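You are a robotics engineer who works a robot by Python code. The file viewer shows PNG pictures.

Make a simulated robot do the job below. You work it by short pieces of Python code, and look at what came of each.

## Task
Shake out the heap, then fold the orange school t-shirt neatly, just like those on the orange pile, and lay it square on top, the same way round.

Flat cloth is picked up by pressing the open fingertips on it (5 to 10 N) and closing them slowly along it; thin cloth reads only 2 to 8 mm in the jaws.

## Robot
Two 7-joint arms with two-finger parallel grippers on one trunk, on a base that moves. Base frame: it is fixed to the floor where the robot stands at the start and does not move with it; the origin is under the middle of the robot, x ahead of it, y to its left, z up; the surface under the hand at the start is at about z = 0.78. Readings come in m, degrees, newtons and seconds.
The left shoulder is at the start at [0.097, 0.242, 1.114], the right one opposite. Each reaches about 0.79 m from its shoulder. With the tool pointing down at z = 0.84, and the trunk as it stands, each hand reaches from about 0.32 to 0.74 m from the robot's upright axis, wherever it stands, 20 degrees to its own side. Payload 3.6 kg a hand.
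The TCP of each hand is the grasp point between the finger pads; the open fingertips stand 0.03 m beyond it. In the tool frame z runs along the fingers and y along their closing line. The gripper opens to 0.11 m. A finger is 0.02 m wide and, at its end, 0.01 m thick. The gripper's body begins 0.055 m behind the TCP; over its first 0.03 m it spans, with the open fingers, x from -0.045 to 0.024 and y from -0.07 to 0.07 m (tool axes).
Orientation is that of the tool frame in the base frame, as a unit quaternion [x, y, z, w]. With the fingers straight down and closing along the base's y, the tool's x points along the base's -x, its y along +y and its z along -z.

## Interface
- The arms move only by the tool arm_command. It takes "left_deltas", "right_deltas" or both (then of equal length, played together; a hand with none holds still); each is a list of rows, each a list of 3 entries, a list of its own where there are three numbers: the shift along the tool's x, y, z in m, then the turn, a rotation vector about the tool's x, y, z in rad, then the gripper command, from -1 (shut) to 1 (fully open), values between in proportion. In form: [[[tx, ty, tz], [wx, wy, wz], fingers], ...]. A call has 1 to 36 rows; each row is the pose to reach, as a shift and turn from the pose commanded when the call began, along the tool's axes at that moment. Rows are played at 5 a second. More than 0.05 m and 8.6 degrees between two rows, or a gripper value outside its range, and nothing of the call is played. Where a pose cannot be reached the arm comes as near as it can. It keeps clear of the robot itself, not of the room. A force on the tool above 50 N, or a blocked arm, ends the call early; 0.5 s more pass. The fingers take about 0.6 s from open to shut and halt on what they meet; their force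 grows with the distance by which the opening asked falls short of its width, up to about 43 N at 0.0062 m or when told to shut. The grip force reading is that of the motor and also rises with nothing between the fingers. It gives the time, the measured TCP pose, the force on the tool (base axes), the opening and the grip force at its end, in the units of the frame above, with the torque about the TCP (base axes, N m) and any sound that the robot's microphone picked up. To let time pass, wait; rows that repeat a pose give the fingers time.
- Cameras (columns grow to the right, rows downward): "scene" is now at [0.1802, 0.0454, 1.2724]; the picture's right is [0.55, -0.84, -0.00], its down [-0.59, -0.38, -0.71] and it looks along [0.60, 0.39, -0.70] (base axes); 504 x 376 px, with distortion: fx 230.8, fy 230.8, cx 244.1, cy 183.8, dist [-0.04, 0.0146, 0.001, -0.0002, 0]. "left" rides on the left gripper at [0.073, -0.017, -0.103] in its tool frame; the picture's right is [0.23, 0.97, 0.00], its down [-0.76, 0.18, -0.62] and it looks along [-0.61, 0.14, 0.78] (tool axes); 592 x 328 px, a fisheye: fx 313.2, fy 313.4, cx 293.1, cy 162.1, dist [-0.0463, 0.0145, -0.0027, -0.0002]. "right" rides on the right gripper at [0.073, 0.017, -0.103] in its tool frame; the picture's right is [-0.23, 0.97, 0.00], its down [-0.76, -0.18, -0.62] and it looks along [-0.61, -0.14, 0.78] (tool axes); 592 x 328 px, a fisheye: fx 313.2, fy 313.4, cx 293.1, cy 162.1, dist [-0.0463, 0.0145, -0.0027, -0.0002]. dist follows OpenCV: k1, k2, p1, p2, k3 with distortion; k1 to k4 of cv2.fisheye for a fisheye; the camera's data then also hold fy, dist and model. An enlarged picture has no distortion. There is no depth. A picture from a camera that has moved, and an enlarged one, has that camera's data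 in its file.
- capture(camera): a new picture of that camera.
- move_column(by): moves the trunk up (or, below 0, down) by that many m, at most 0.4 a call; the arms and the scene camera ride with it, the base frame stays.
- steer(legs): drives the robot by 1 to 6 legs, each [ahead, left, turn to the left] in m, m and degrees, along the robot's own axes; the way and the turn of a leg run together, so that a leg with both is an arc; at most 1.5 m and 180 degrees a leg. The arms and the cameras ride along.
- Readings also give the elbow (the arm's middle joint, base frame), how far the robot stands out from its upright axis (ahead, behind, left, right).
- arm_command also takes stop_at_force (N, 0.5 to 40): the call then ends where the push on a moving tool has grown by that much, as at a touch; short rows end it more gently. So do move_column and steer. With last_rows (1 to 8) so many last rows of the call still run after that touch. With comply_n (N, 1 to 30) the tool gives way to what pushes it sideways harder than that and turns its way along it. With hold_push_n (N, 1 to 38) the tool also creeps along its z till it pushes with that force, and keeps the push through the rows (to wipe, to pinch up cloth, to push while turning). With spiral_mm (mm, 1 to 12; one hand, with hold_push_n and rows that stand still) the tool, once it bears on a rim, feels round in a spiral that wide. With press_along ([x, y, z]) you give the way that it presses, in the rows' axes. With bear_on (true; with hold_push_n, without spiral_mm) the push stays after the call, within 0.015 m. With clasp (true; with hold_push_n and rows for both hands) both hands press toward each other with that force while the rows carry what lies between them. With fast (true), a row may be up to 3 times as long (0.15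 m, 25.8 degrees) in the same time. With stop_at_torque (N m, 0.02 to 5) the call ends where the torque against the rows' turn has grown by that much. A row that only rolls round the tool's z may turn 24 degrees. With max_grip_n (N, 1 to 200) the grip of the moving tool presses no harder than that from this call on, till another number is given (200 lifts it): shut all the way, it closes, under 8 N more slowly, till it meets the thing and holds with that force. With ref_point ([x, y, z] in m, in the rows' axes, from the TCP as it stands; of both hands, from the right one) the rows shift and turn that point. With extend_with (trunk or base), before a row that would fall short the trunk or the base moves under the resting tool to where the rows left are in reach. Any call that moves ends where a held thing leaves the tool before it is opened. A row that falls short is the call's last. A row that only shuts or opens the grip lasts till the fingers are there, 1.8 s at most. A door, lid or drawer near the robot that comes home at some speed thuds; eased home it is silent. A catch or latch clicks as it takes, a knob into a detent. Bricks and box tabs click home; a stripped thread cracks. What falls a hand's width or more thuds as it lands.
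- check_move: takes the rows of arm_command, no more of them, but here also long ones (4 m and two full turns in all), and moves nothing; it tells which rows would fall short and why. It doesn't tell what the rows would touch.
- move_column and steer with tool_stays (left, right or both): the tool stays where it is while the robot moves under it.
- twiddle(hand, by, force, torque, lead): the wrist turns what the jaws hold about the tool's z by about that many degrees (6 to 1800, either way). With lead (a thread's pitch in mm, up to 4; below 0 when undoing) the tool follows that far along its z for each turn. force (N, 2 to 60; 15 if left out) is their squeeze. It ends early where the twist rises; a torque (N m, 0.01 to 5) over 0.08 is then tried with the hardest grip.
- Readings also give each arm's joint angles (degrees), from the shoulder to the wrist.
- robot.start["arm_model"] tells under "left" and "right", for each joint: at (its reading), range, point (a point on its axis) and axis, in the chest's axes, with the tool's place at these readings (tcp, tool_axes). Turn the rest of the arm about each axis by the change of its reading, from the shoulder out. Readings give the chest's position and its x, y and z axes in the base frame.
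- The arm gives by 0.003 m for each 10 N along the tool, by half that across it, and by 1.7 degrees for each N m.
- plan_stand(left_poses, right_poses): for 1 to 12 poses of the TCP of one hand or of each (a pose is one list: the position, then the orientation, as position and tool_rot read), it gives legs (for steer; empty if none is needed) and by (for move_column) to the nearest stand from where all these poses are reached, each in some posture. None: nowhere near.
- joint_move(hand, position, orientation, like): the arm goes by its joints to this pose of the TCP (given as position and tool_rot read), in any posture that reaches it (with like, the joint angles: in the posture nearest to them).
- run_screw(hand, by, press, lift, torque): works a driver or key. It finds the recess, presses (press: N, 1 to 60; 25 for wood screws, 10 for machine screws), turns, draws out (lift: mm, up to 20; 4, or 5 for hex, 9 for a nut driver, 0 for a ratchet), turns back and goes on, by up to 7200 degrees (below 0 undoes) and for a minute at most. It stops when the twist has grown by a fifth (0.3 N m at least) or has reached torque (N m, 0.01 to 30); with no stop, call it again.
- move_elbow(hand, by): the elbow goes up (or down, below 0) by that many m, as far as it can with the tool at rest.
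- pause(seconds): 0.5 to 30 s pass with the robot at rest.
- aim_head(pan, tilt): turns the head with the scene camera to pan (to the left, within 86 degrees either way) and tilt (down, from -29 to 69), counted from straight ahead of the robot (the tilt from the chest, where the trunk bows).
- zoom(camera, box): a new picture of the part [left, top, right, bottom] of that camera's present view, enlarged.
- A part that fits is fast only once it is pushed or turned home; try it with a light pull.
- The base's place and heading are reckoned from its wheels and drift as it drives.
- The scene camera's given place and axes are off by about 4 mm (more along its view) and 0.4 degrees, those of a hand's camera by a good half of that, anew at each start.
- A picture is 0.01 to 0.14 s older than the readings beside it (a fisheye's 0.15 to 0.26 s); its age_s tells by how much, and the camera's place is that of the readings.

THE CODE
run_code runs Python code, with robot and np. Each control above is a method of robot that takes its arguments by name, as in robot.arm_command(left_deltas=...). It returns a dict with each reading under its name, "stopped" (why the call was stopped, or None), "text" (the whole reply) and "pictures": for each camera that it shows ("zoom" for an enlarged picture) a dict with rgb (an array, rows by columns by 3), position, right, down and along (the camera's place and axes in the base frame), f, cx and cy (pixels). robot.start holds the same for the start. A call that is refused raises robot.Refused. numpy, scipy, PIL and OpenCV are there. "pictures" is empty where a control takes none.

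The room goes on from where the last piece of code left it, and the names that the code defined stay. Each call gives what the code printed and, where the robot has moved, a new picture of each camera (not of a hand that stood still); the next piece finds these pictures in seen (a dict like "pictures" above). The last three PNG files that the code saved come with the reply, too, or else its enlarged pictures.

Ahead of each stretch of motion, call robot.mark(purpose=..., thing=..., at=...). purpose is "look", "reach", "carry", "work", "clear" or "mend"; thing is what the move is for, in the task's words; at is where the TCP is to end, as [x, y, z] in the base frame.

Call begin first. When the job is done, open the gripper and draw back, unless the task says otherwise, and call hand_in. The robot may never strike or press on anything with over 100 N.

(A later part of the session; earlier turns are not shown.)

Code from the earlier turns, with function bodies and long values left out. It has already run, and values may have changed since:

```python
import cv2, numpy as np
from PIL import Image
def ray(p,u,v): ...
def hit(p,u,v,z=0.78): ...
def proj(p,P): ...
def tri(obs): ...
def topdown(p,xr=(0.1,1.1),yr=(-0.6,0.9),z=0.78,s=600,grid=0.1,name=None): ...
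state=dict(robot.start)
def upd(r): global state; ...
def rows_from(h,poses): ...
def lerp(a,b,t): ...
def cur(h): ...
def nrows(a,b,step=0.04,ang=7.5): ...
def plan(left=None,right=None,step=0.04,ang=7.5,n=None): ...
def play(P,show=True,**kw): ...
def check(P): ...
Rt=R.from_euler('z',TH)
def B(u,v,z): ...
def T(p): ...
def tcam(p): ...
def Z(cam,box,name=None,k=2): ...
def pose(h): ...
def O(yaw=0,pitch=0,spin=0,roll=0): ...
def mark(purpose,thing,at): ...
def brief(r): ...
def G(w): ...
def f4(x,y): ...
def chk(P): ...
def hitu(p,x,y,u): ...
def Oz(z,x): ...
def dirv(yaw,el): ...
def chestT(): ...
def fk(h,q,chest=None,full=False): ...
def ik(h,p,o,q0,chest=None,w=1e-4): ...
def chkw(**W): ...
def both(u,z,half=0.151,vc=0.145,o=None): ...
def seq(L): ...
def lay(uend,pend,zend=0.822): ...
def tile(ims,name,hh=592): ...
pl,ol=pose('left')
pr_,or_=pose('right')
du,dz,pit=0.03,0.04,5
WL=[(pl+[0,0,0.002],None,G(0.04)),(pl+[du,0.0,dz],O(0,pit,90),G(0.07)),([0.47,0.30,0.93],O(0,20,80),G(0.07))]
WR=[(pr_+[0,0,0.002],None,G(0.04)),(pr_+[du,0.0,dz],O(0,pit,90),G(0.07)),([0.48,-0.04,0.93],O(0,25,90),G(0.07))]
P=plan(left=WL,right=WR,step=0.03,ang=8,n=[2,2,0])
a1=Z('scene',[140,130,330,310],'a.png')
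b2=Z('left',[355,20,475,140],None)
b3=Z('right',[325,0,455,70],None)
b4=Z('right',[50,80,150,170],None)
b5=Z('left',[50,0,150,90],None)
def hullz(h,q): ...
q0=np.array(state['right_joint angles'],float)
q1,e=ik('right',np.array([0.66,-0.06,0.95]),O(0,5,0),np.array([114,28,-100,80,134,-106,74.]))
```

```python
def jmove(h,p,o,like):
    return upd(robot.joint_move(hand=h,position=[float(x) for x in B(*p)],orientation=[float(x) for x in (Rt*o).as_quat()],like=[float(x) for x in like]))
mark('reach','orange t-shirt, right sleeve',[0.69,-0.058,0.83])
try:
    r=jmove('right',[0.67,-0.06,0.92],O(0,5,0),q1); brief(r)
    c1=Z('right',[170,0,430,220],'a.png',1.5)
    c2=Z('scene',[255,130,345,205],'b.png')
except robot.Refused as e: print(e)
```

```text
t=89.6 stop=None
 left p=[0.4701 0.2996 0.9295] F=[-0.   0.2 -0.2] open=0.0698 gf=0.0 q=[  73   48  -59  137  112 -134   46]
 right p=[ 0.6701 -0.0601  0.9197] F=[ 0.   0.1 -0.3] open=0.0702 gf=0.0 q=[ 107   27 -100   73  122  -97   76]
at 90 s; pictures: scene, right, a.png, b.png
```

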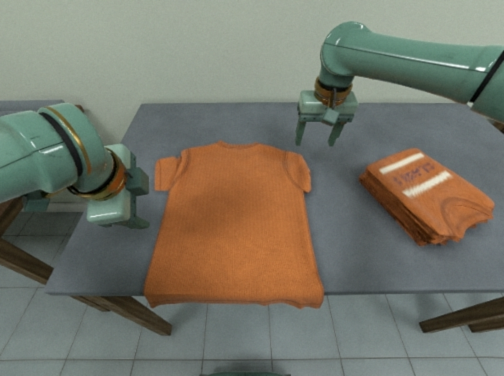

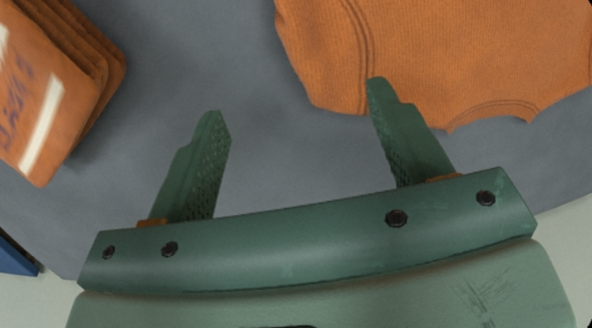

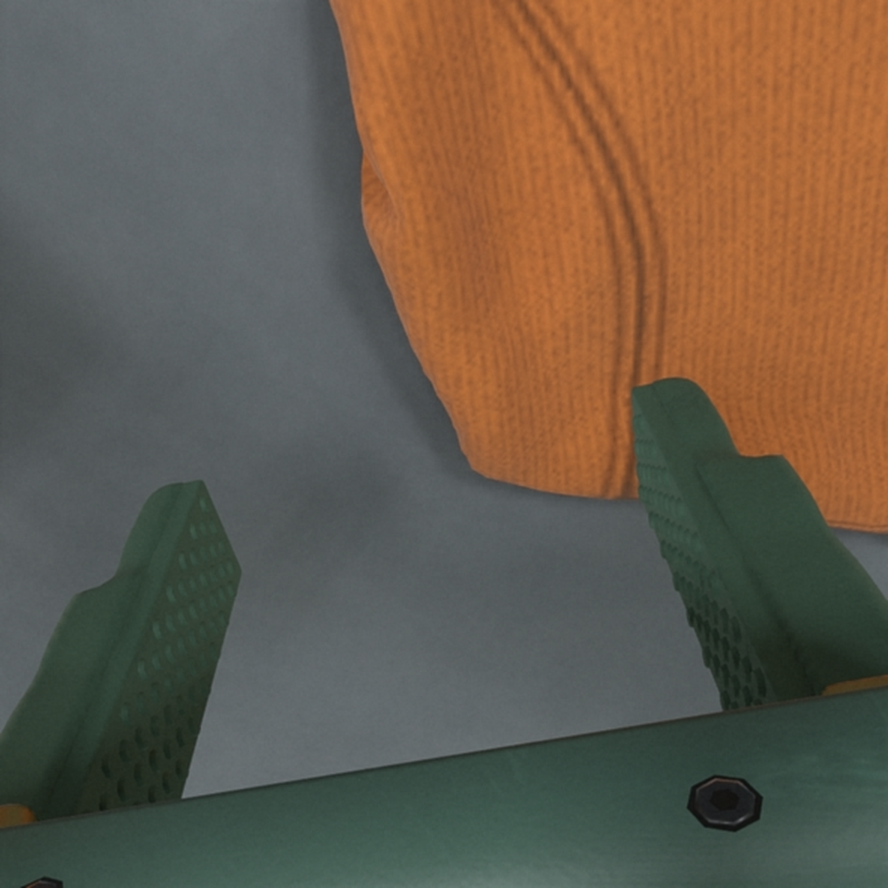

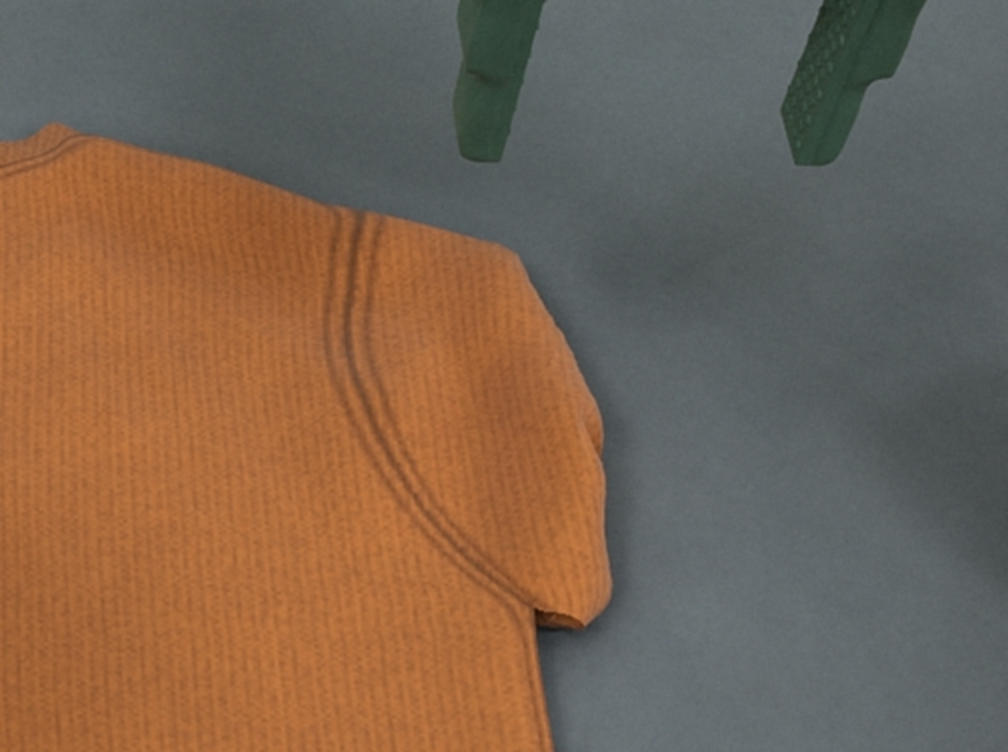

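```python
print('top corner',tri([(c2,512/2,252/2),(c1,474/1.5,470/1.5)]))
print('notch',tri([(c2,600/2,455/2),(c1,364/1.5,150/1.5)]))
print('seam top',tri([(c2,381/2,217/2),(c1,606/1.5,497/1.5)]))
b3r=tcam(b3) if False else b3
print('under tip',tri([(c2,587/2,627/2),(b3,(790-700)*592/700,428*592/700)]))
print('top corner2',tri([(c2,512/2,252/2),(b3,(1310-700)*592/700,215*592/700)]))
print('pit',tri([(c2,536/2,607/2),(b3,(802-700)*592/700,358*592/700)]))
rc=tcam(seen['right']); sc=tcam(seen['scene'])
cn=Z('right',[430,85,550,145],'a.png',1.5); cs=Z('scene',[205,130,275,165],'b.png')
```

```text
top corner (array([ 0.7237, -0.0533,  0.8093]), array([0.0004, 0.0004]))
notch (array([ 0.6382, -0.0616,  0.8162]), array([0.0011, 0.0011]))
seam top (array([ 0.7447, -0.0184,  0.8041]), array([0.0008, 0.0008]))
under tip (array([ 0.5869, -0.0499,  0.8065]), array([0.0026, 0.0026]))
top corner2 (array([ 0.7764, -0.0673,  0.7595]), array([0.0037, 0.0037]))
pit (array([ 0.5795, -0.0324,  0.8246]), array([0.0024, 0.0024]))
at 90 s; pictures: a.png, b.png
```

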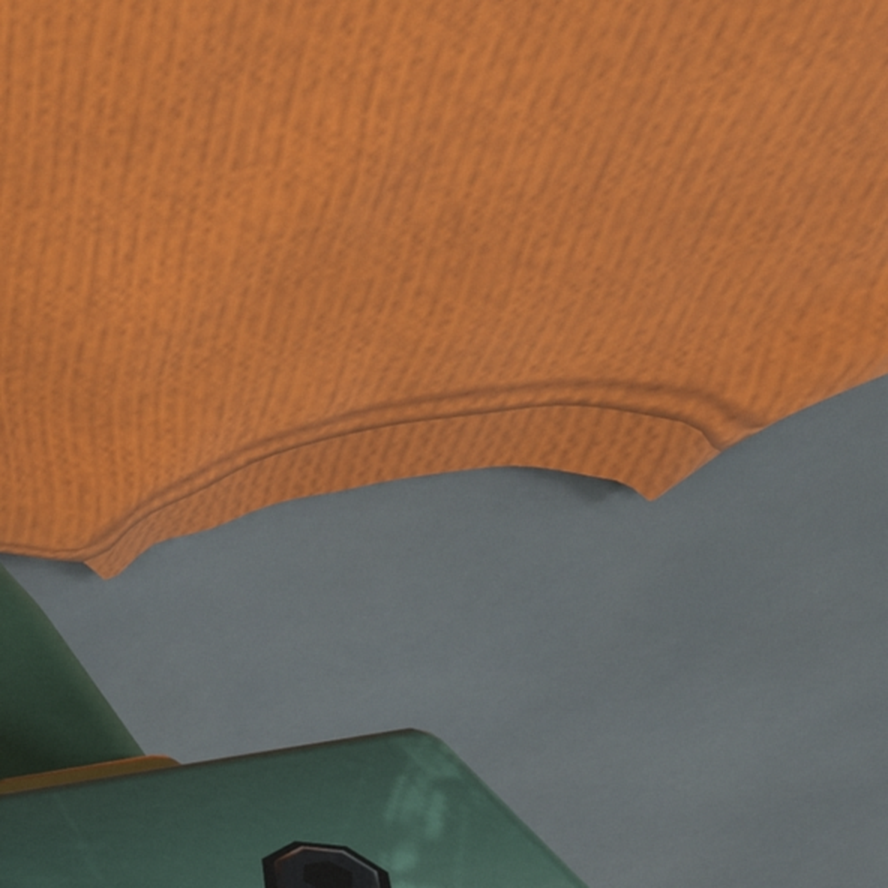

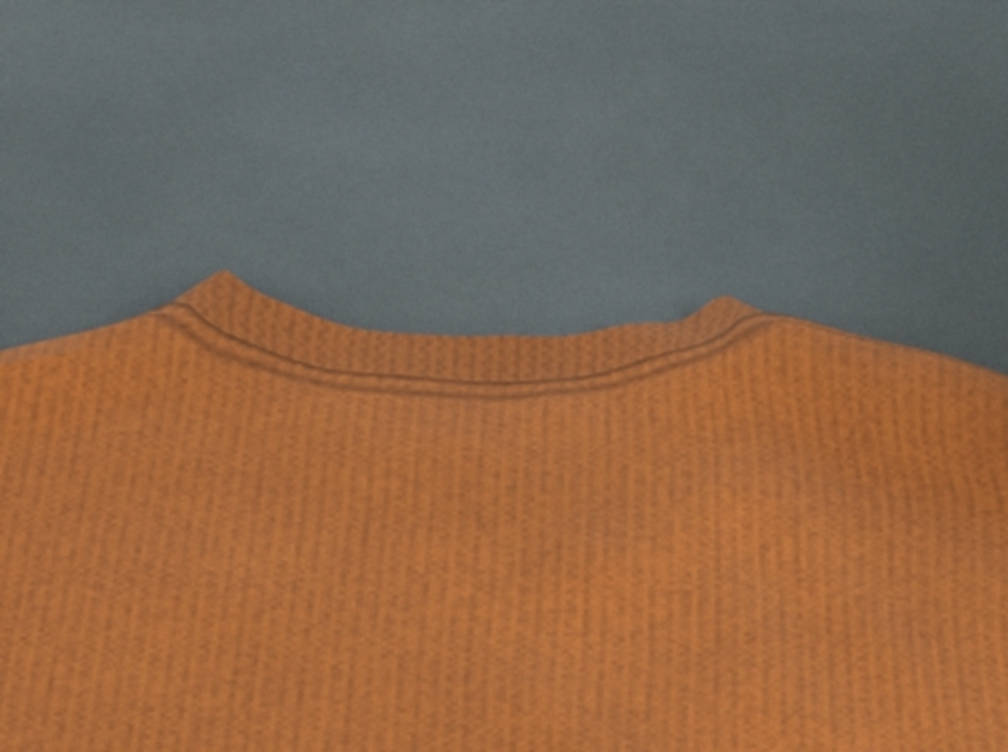

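```python
print('neckL',tri([(cs,223/2,270/2),(cn,653/1.5,500/1.5)]))
print('neckR',tri([(cs,724/2,296/2),(cn,107/1.5,579/1.5)]))
full=Z('scene',[140,130,330,310],None)
topdown(full,xr=(0.28,0.85),yr=(-0.18,0.44),z=0.797,s=1600,grid=0.05,name='a.png');
```

```text
neckL (array([0.8022, 0.1866, 0.7952]), array([0.0018, 0.0018]))
neckR (array([0.7965, 0.0765, 0.7943]), array([0.0011, 0.0011]))
at 90 s; pictures: a.png
```

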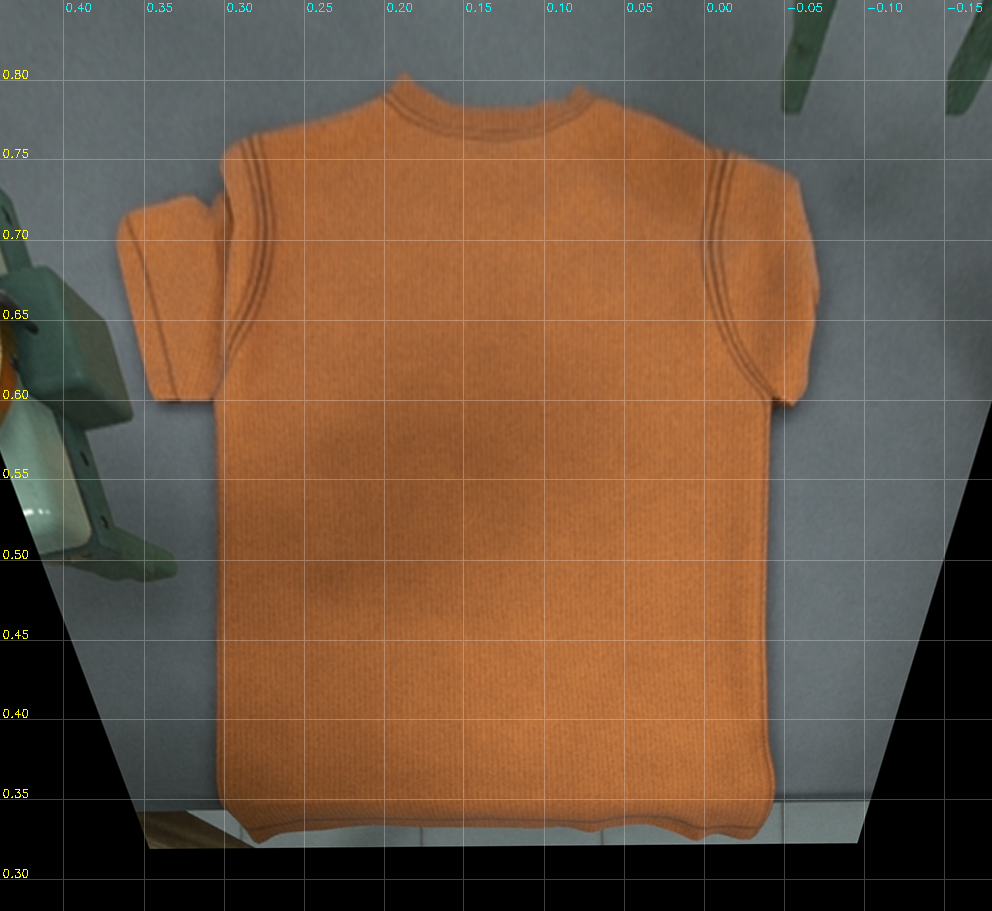

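```python
o0=O(0,5,0)
g=np.array([0.685,-0.053,0.834])
r=play(plan(right=[(g+[0,0,0.03],o0,G(0.044)),(g,o0,G(0.044))],step=0.025))
r=play(plan(right=[(None,None,G(0.026)),(None,None,-1)]))
c1=Z('right',[170,0,430,220],'a.png',1.2)
mark('work','orange t-shirt, right sleeve: untuck',g+[0,0.03,0.085])
r=play(plan(right=[(g+[0,0.008,0.045],o0,-1),(g+[0,0.032,0.085],o0,-1)],step=0.02))
c2=Z('scene',[245,115,345,205],'b.png')
```

```text
t=91.2 stop=None
 left p=[0.4701 0.2996 0.9296] F=[-0.1  0.4 -0.2] open=0.0698 gf=0.2 q=[  73   48  -59  137  112 -134   46]
 right p=[ 0.6848 -0.0525  0.8345] F=[0.  0.1 0. ] open=0.0443 gf=0.1 q=[ 97  22 -99  63 113 -88  69]
t=92.1 stop=None
 left p=[0.4702 0.2997 0.9295] F=[-0.1  0.1  0. ] open=0.0698 gf=0.2 q=[  73   48  -59  137  112 -134   46]
 right p=[ 0.6849 -0.0525  0.8342] F=[-0.2  0.2 -0.1] open=0.0018 gf=43.2 q=[ 97  22 -99  63 113 -88  69]
t=93.8 stop=None
 left p=[0.4701 0.2996 0.9295] F=[ 0.   0.1 -0.1] open=0.0698 gf=0.1 q=[  73   48  -59  137  112 -134   46]
 right p=[ 0.6846 -0.0213  0.9192] F=[-0.3  0.1 -0.3] open=0.0018 gf=42.6 q=[106  19 -98  64 122 -99  76]
at 94 s; pictures: scene, right, a.png, b.png
```

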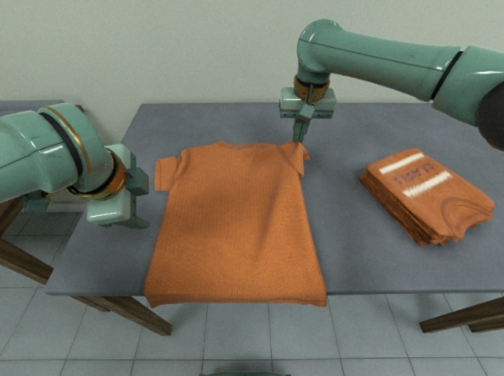

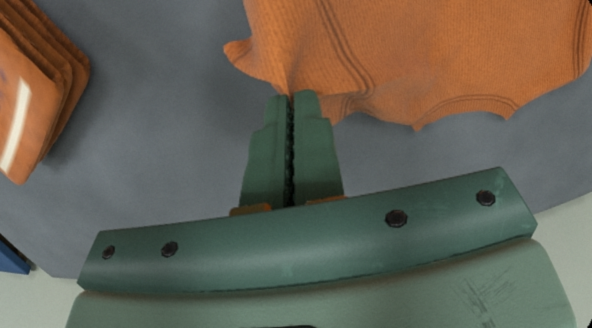

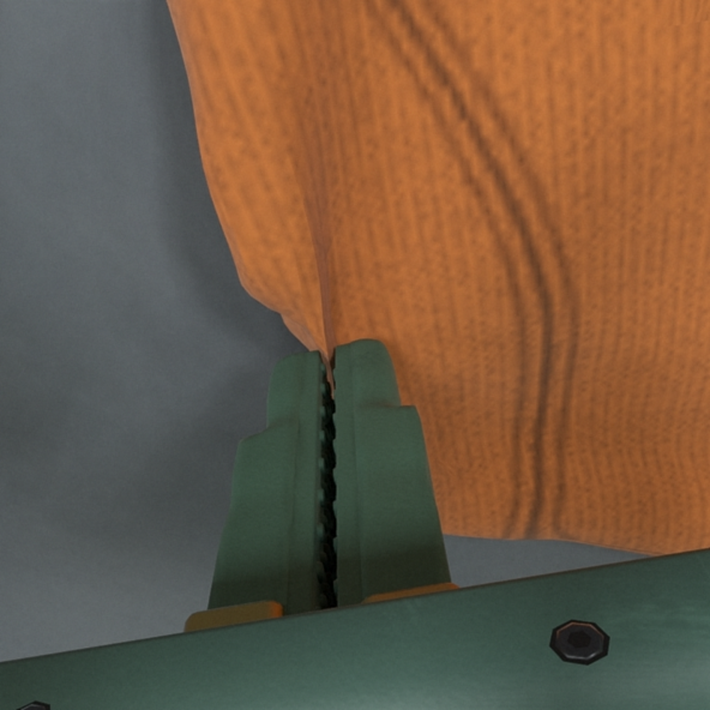

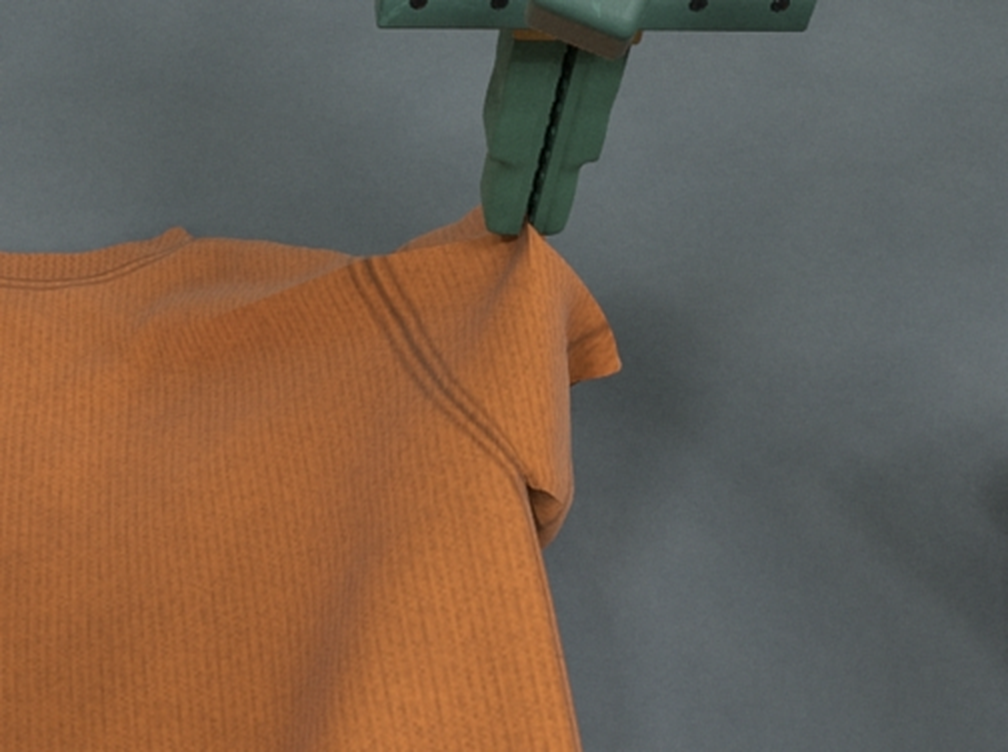

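```python
c3=Z('right',[200,0,380,140],'a.png',1.5)
print(tri([(c2,620/2,368/2),(tcam(seen['right']),224,47)]))
c4=Z('scene',[275,130,335,190],'b.png')
```

```text
(array([ 0.6563, -0.0531,  0.8581]), array([0.0022, 0.0022]))
at 94 s; pictures: a.png, b.png
```

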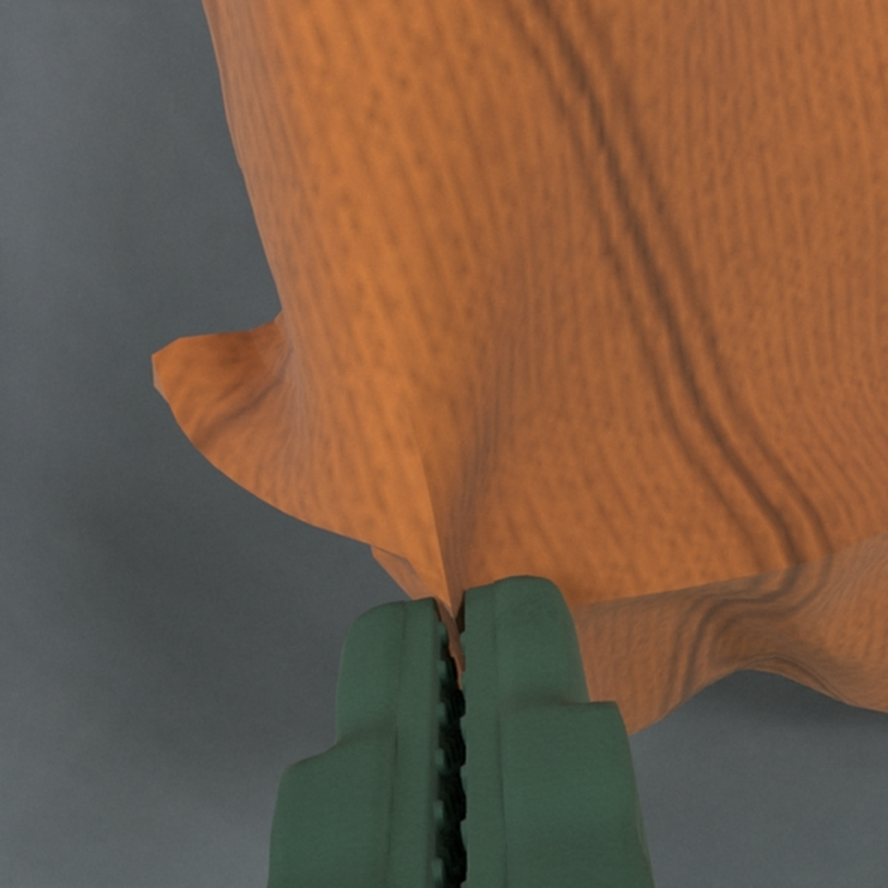

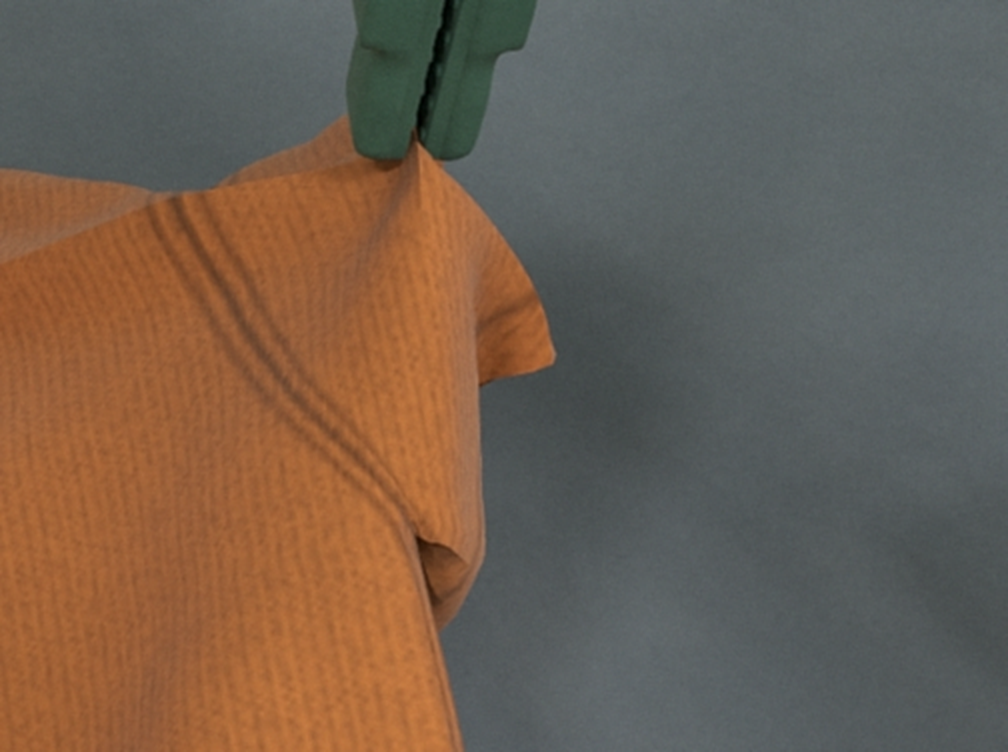

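```python
r=play(plan(right=[([0.685,-0.022,0.895],o0,-1),([0.685,-0.002,0.865],o0,-1),([0.685,0.012,0.848],o0,-1)],step=0.015))
c3=Z('right',[130,0,380,200],'a.png',1.5)
c4=Z('scene',[255,125,335,200],'b.png')
```

```text
t=96.3 stop=None
 left p=[0.4701 0.2995 0.9296] F=[-0.2  0.2 -0.3] open=0.0698 gf=0.1 q=[  73   48  -59  137  112 -134   46]
 right p=[0.6853 0.0126 0.8481] F=[-0.2  0.2  0.1] open=0.0018 gf=42.9 q=[ 98  13 -98  58 114 -91  74]
at 96 s; pictures: scene, right, a.png, b.png
```

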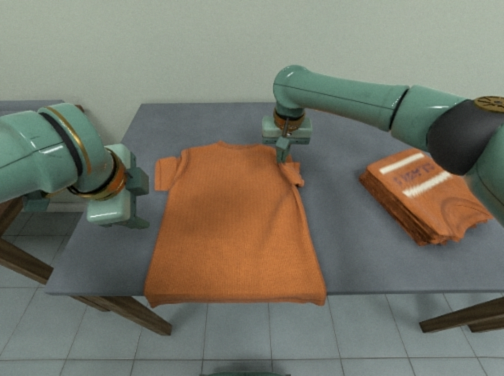

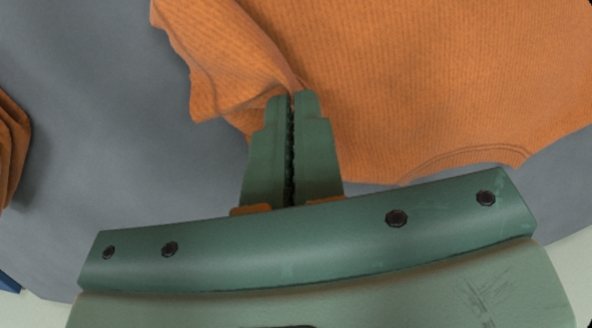

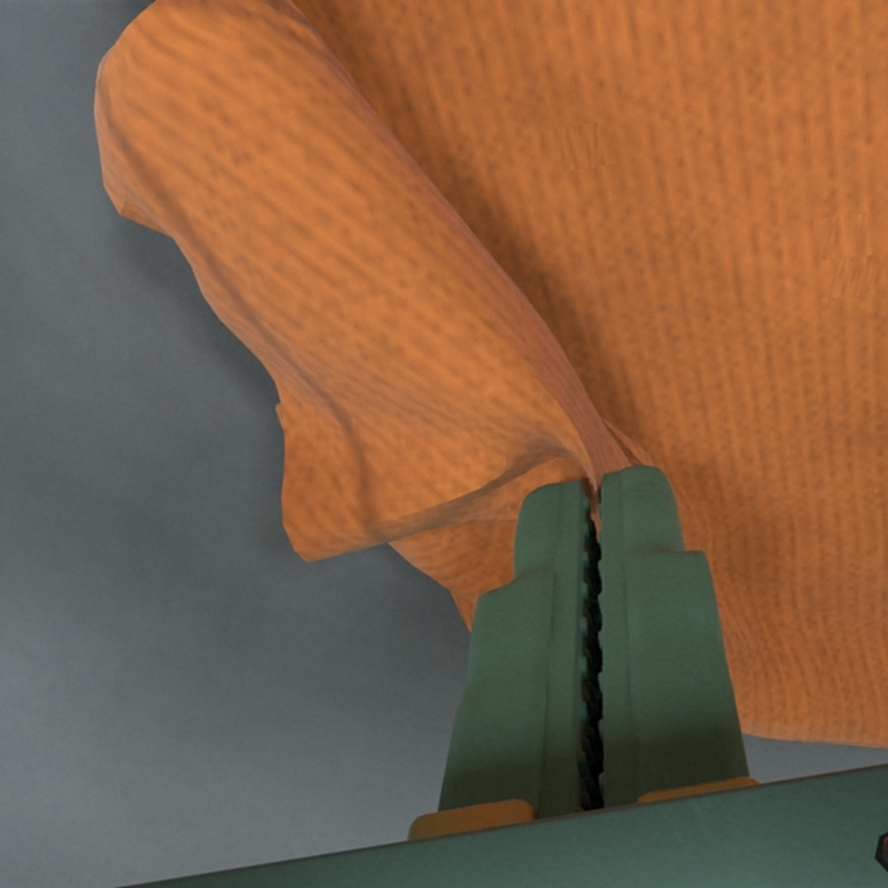

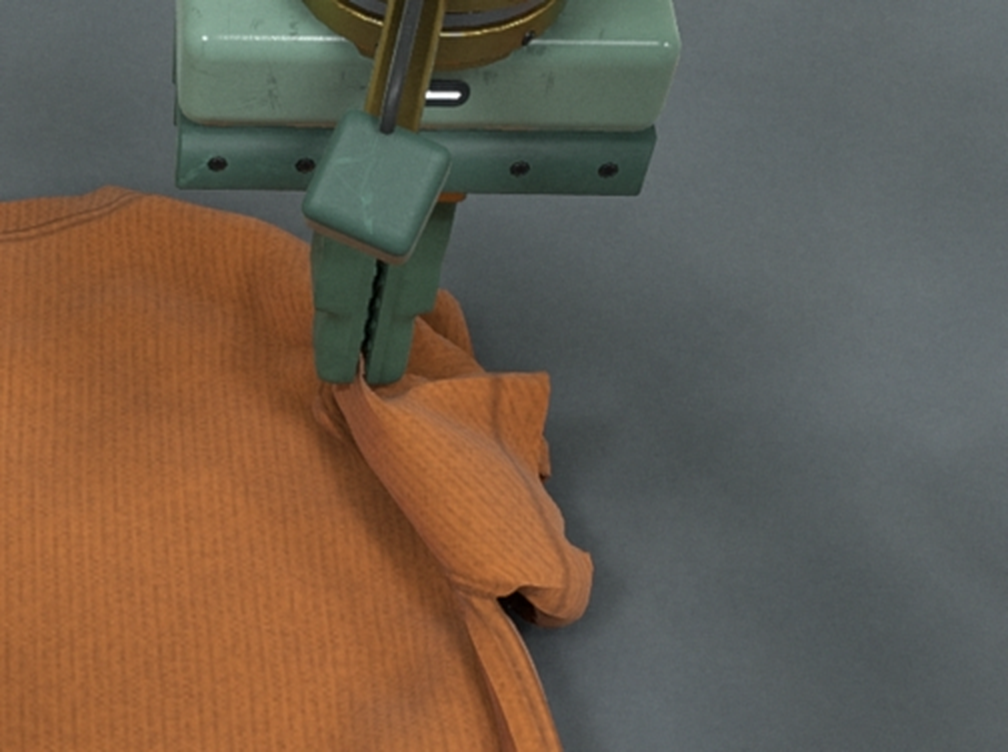

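```python
print(tri([(c4,548/2,373/2),(c3,308/1.5,561/1.5)]))
print(tri([(c4,590/2,555/2),(c3,122/1.5,212/1.5)]))
mark('reach','orange t-shirt, right cuff',[0.66,-0.035,0.825])
r=play(plan(right=[([0.685,0.012,0.852],o0,G(0.025)),([0.675,0.0,0.885],o0,G(0.04)),([0.645,-0.04,0.89],o0,G(0.05))],step=0.03))
c3=Z('right',[170,0,430,220],'a.png',1.5)
c4=Z('scene',[255,125,335,200],'b.png')
```

```text
(array([ 0.6872, -0.0409,  0.8132]), array([0.0031, 0.0031]))
(array([ 0.6297, -0.0449,  0.8031]), array([0.0033, 0.0033]))
t=97.9 stop=None
 left p=[0.4701 0.3    0.9293] F=[-0.1  0.4 -0.1] open=0.0698 gf=0.1 q=[  73   48  -59  138  112 -134   46]
 right p=[ 0.6453 -0.04    0.8903] F=[0.2 0.  0. ] open=0.0497 gf=0.2 q=[ 105   27 -100   80  118  -93   81]
at 98 s; pictures: scene, right, a.png, b.png
```

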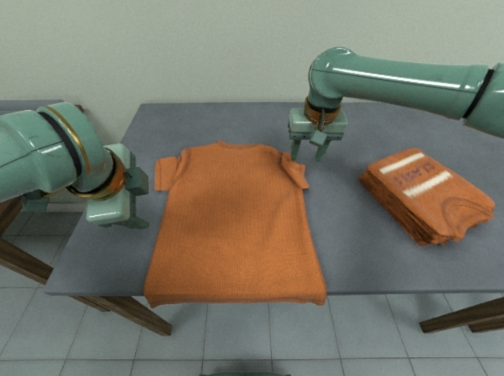

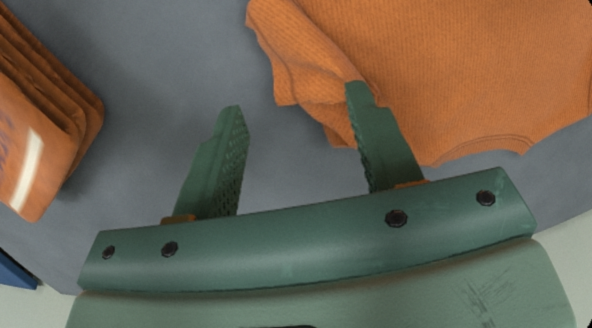

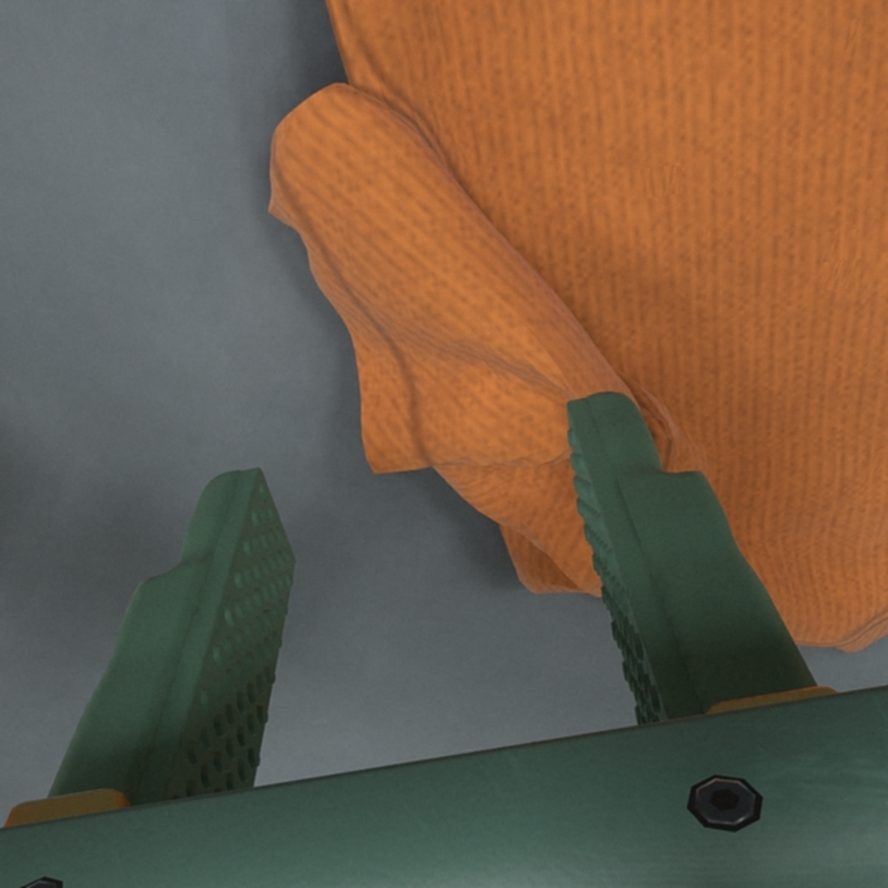

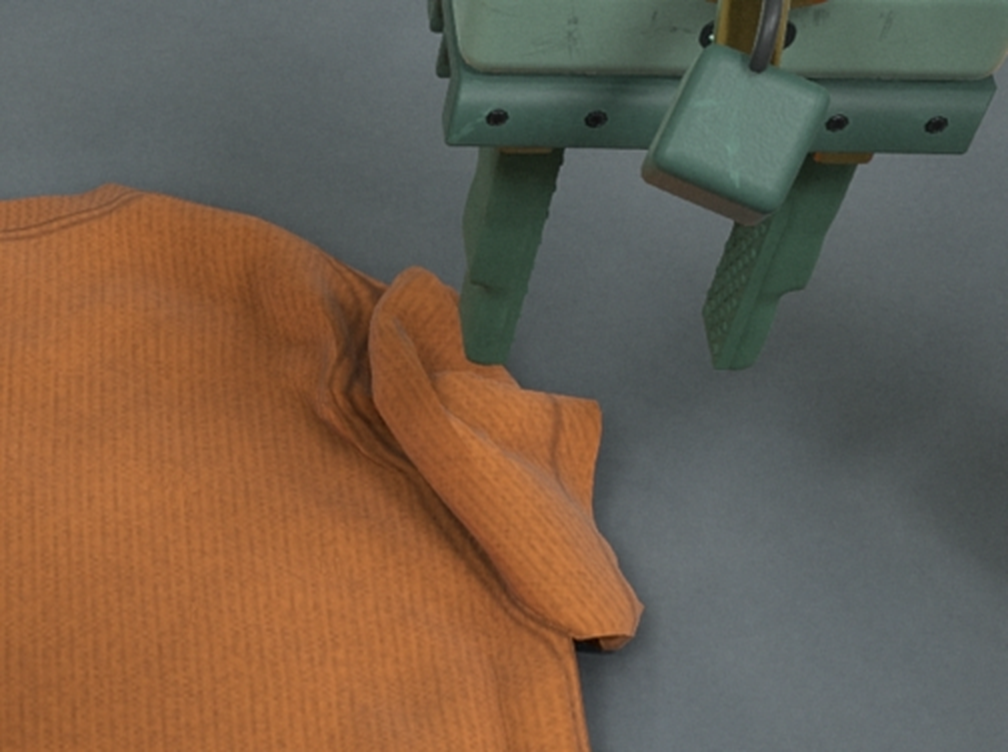

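```python
X,_=tri([(c4,599/2,402/2),(c3,374/1.5,472/1.5)]);print(X,_)
print(tri([(c4,555/2,395/2),(c3,430/1.5,466/1.5)]))
print(tri([(c4,643/2,608/2),(c3,270/1.5,210/1.5)]))
g=np.array([X[0]-0.014,X[1]+0.001,0.812])
r=play(plan(right=[([g[0],g[1],0.85],O(0,0,0),G(0.04))],step=0.025))
r=play(plan(right=[(g,O(0,0,0),G(0.04))],step=0.01),stop_at_force=4)
c3=Z('right',[170,0,430,220],'a.png',1.5)
c4=Z('scene',[255,125,335,200],'b.png')
```

```text
[ 0.6614 -0.0499  0.8302] [0.0003 0.0003]
(array([ 0.6617, -0.038 ,  0.8322]), array([0.0005, 0.0005]))
(array([ 0.6164, -0.06  ,  0.7992]), array([0.0001, 0.0001]))
t=98.8 stop=None
 left p=[0.4702 0.2997 0.9295] F=[-0.2 -0.   0.2] open=0.0698 gf=0.0 q=[  73   48  -59  138  112 -134   46]
 right p=[ 0.6474 -0.0495  0.8491] F=[-0.1  0.1 -0.1] open=0.0400 gf=0.0 q=[ 100   25 -100   72  120  -94   76]
t=101.0 stop=stopped in row 4 (right hand): the force on the tool changed by as much as was asked; the commanded pose now lies on the row's line, as far along as the tool got
 left p=[0.47   0.2997 0.9294] F=[ 0.   0.  -0.1] open=0.0698 gf=0.0 q=[  73   48  -59  138  112 -134   46]
 right p=[ 0.6477 -0.0487  0.8166] F=[ 0.3 -0.2  1.7] open=0.0400 gf=0.0 q=[  96   24 -100   70  116  -90   74]
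at 101 s; pictures: scene, right, a.png, b.png
```

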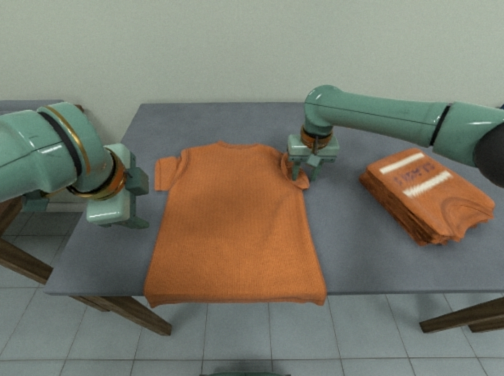

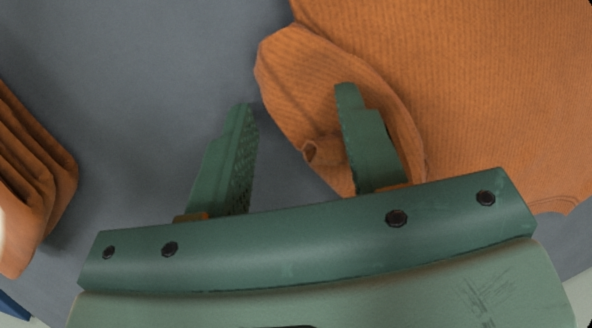

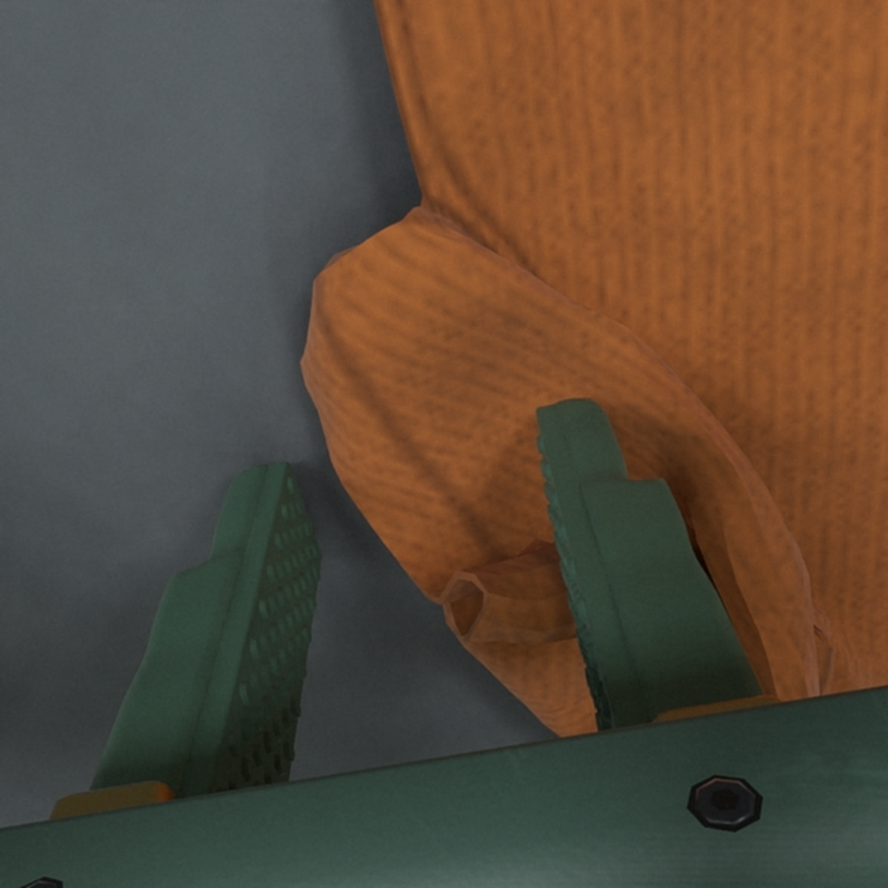

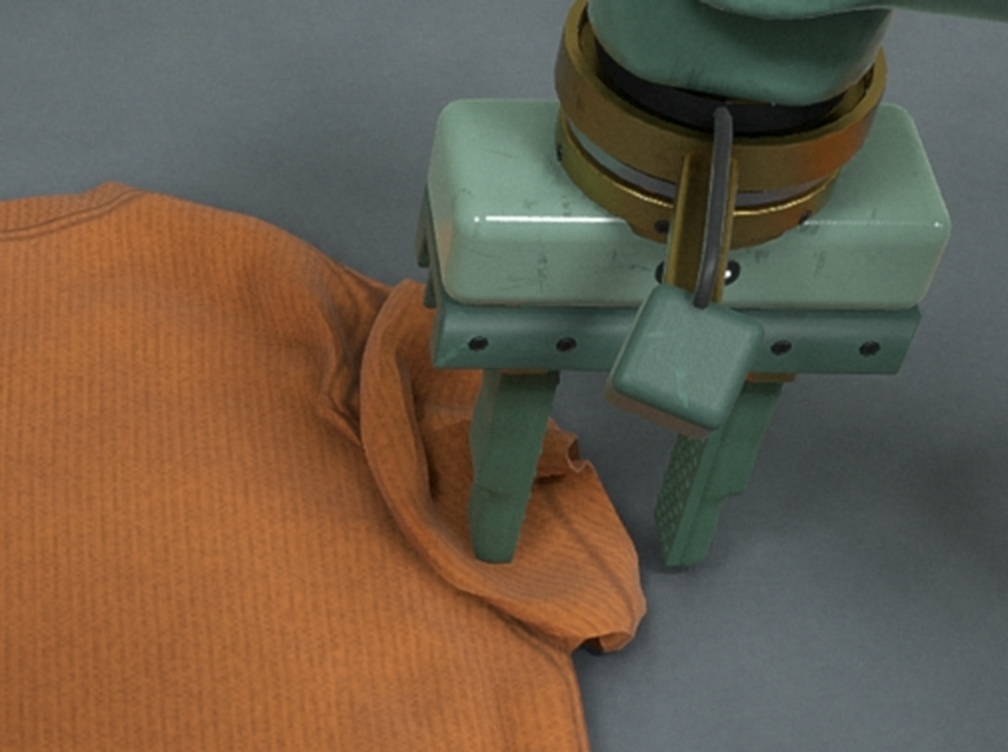

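```python
p,o=pose('right')
r=play(plan(right=[(p+[0,0,0.001],None,G(0.028)),(p+[0,-0.001,0.001],None,G(0.016)),(None,None,-1)]))
c3=Z('right',[170,0,430,220],'a.png',1.5)
mark('work','orange t-shirt, right sleeve: pull straight',[0.652,-0.092,0.835])
r=play(plan(right=[([0.648,-0.06,0.835],None,-1),([0.648,-0.088,0.835],None,-1)],step=0.015))
c5=Z('right',[170,0,430,220],'b.png',1.5)
c4=Z('scene',[255,125,345,205],'c.png')
```

```text
t=101.9 stop=None
 left p=[0.4701 0.3    0.9294] F=[-0.2  0.2 -0.1] open=0.0698 gf=0.0 q=[  73   48  -59  138  112 -134   46]
 right p=[ 0.6478 -0.0502  0.8167] F=[-0.3  0.8  1. ] open=0.0027 gf=43.0 q=[  96   24 -101   70  116  -91   74]
t=103.2 stop=None
 left p=[0.4701 0.2998 0.9294] F=[ 0.1 -0.   0. ] open=0.0698 gf=0.1 q=[  73   48  -59  138  112 -134   46]
 right p=[ 0.6473 -0.0882  0.8351] F=[-0.2  0.7 -0.3] open=0.0027 gf=42.7 q=[  98   30 -100   74  117  -93   72]
at 104 s; pictures: scene, right, a.png, b.png, c.png
```

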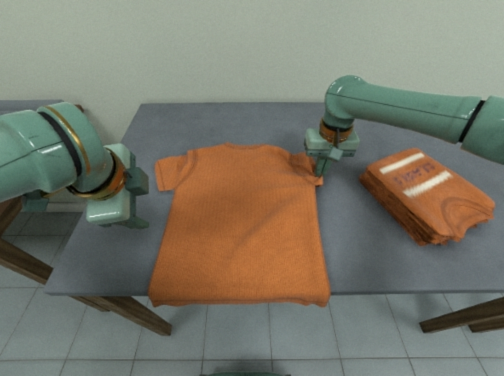

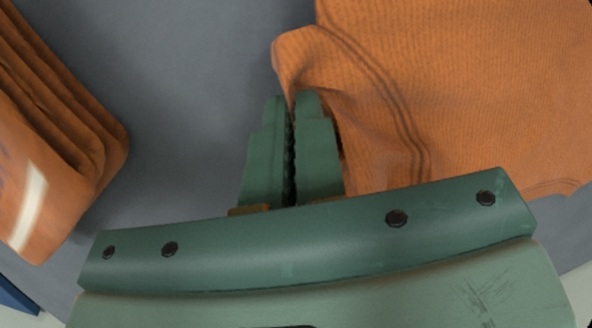

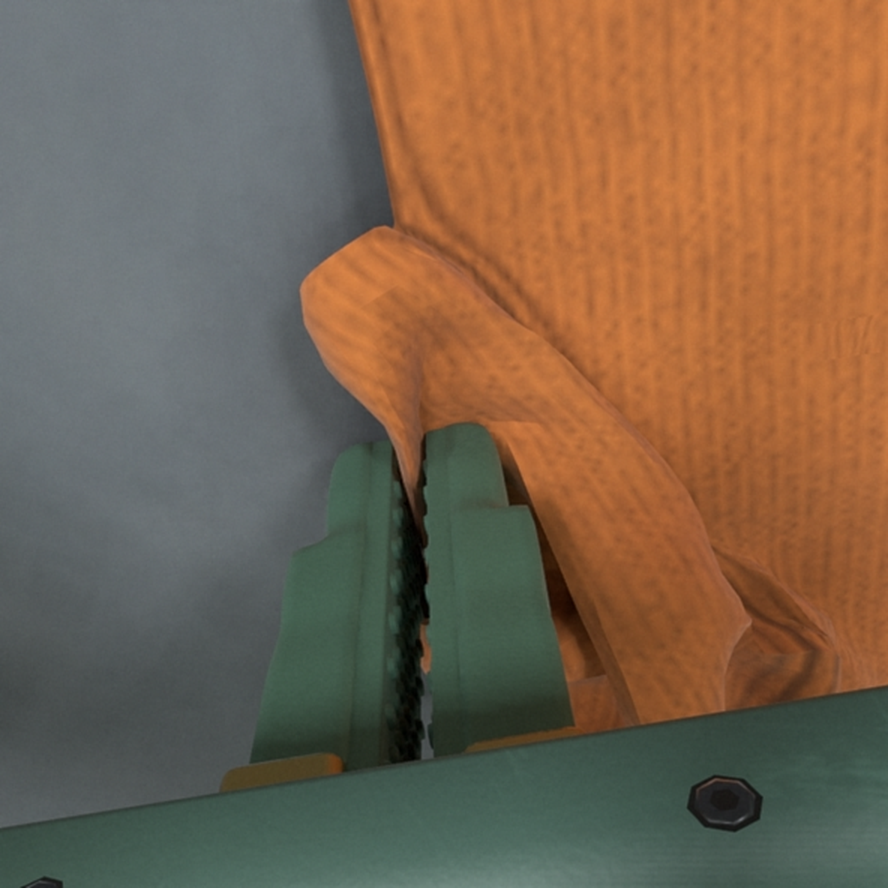

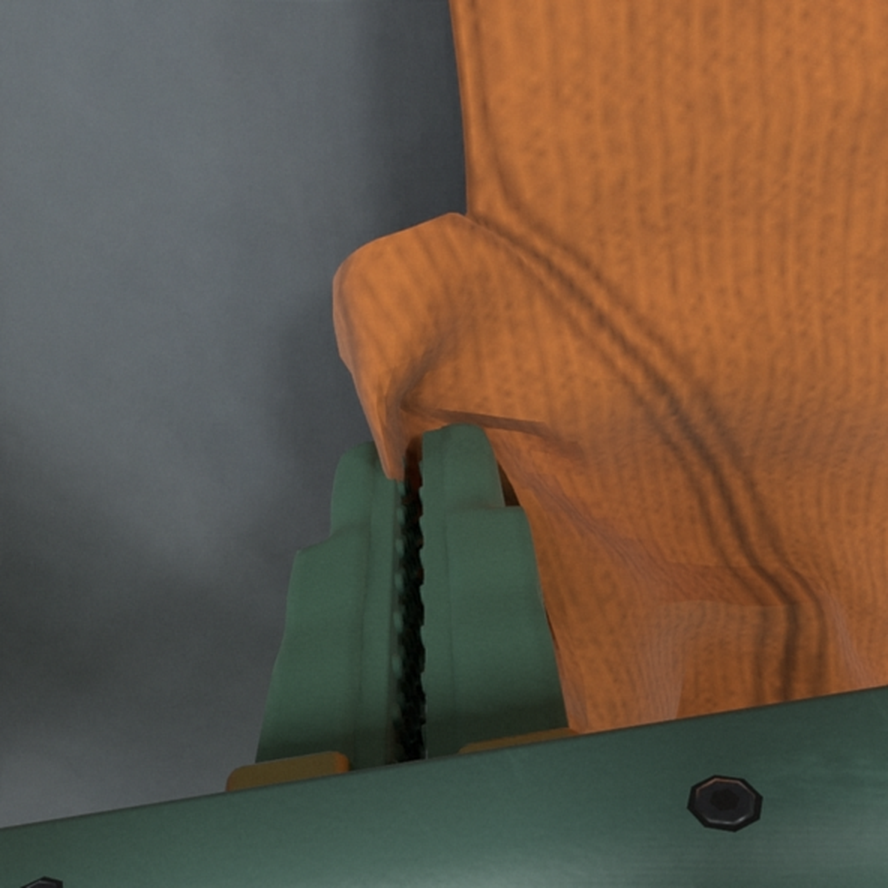

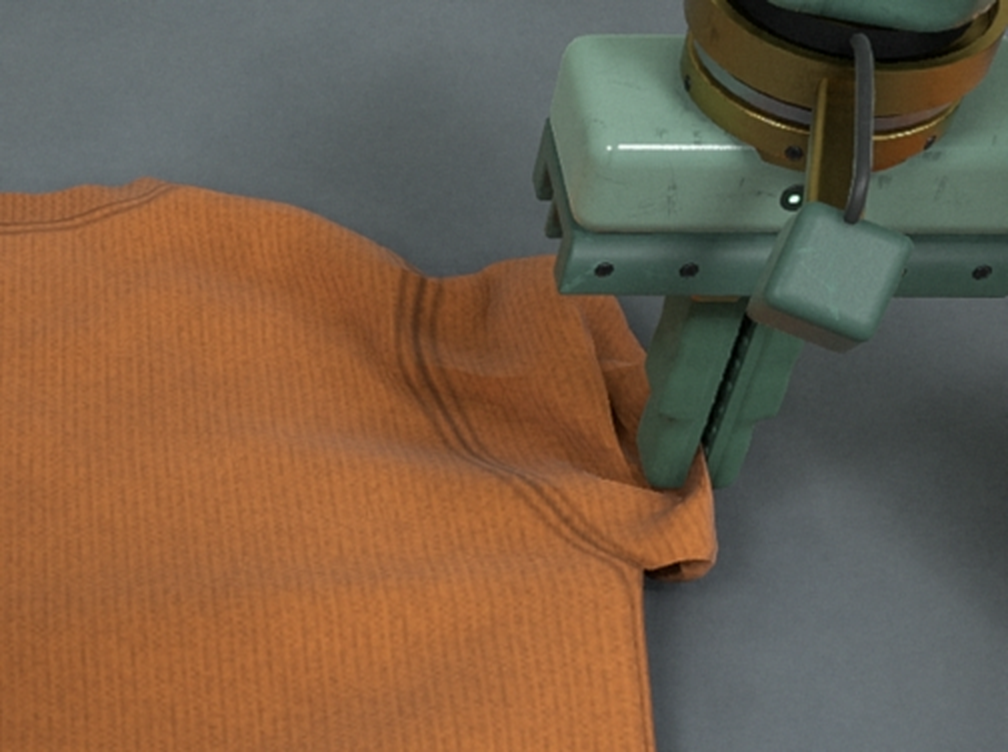

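```python
def smap(name='a.png',box=[135,125,345,315],z=0.793,xr=(0.28,0.85),yr=(-0.18,0.44),s=1600):
    f=Z('scene',box,None); topdown(f,xr=xr,yr=yr,z=z,s=s,grid=0.05,name=name); return f
full=smap()
lc=robot.capture(camera='left')['pictures']['left']; Image.fromarray(lc['rgb']).save('b.png')
```

```text
at 104 s; pictures: a.png, b.png
```

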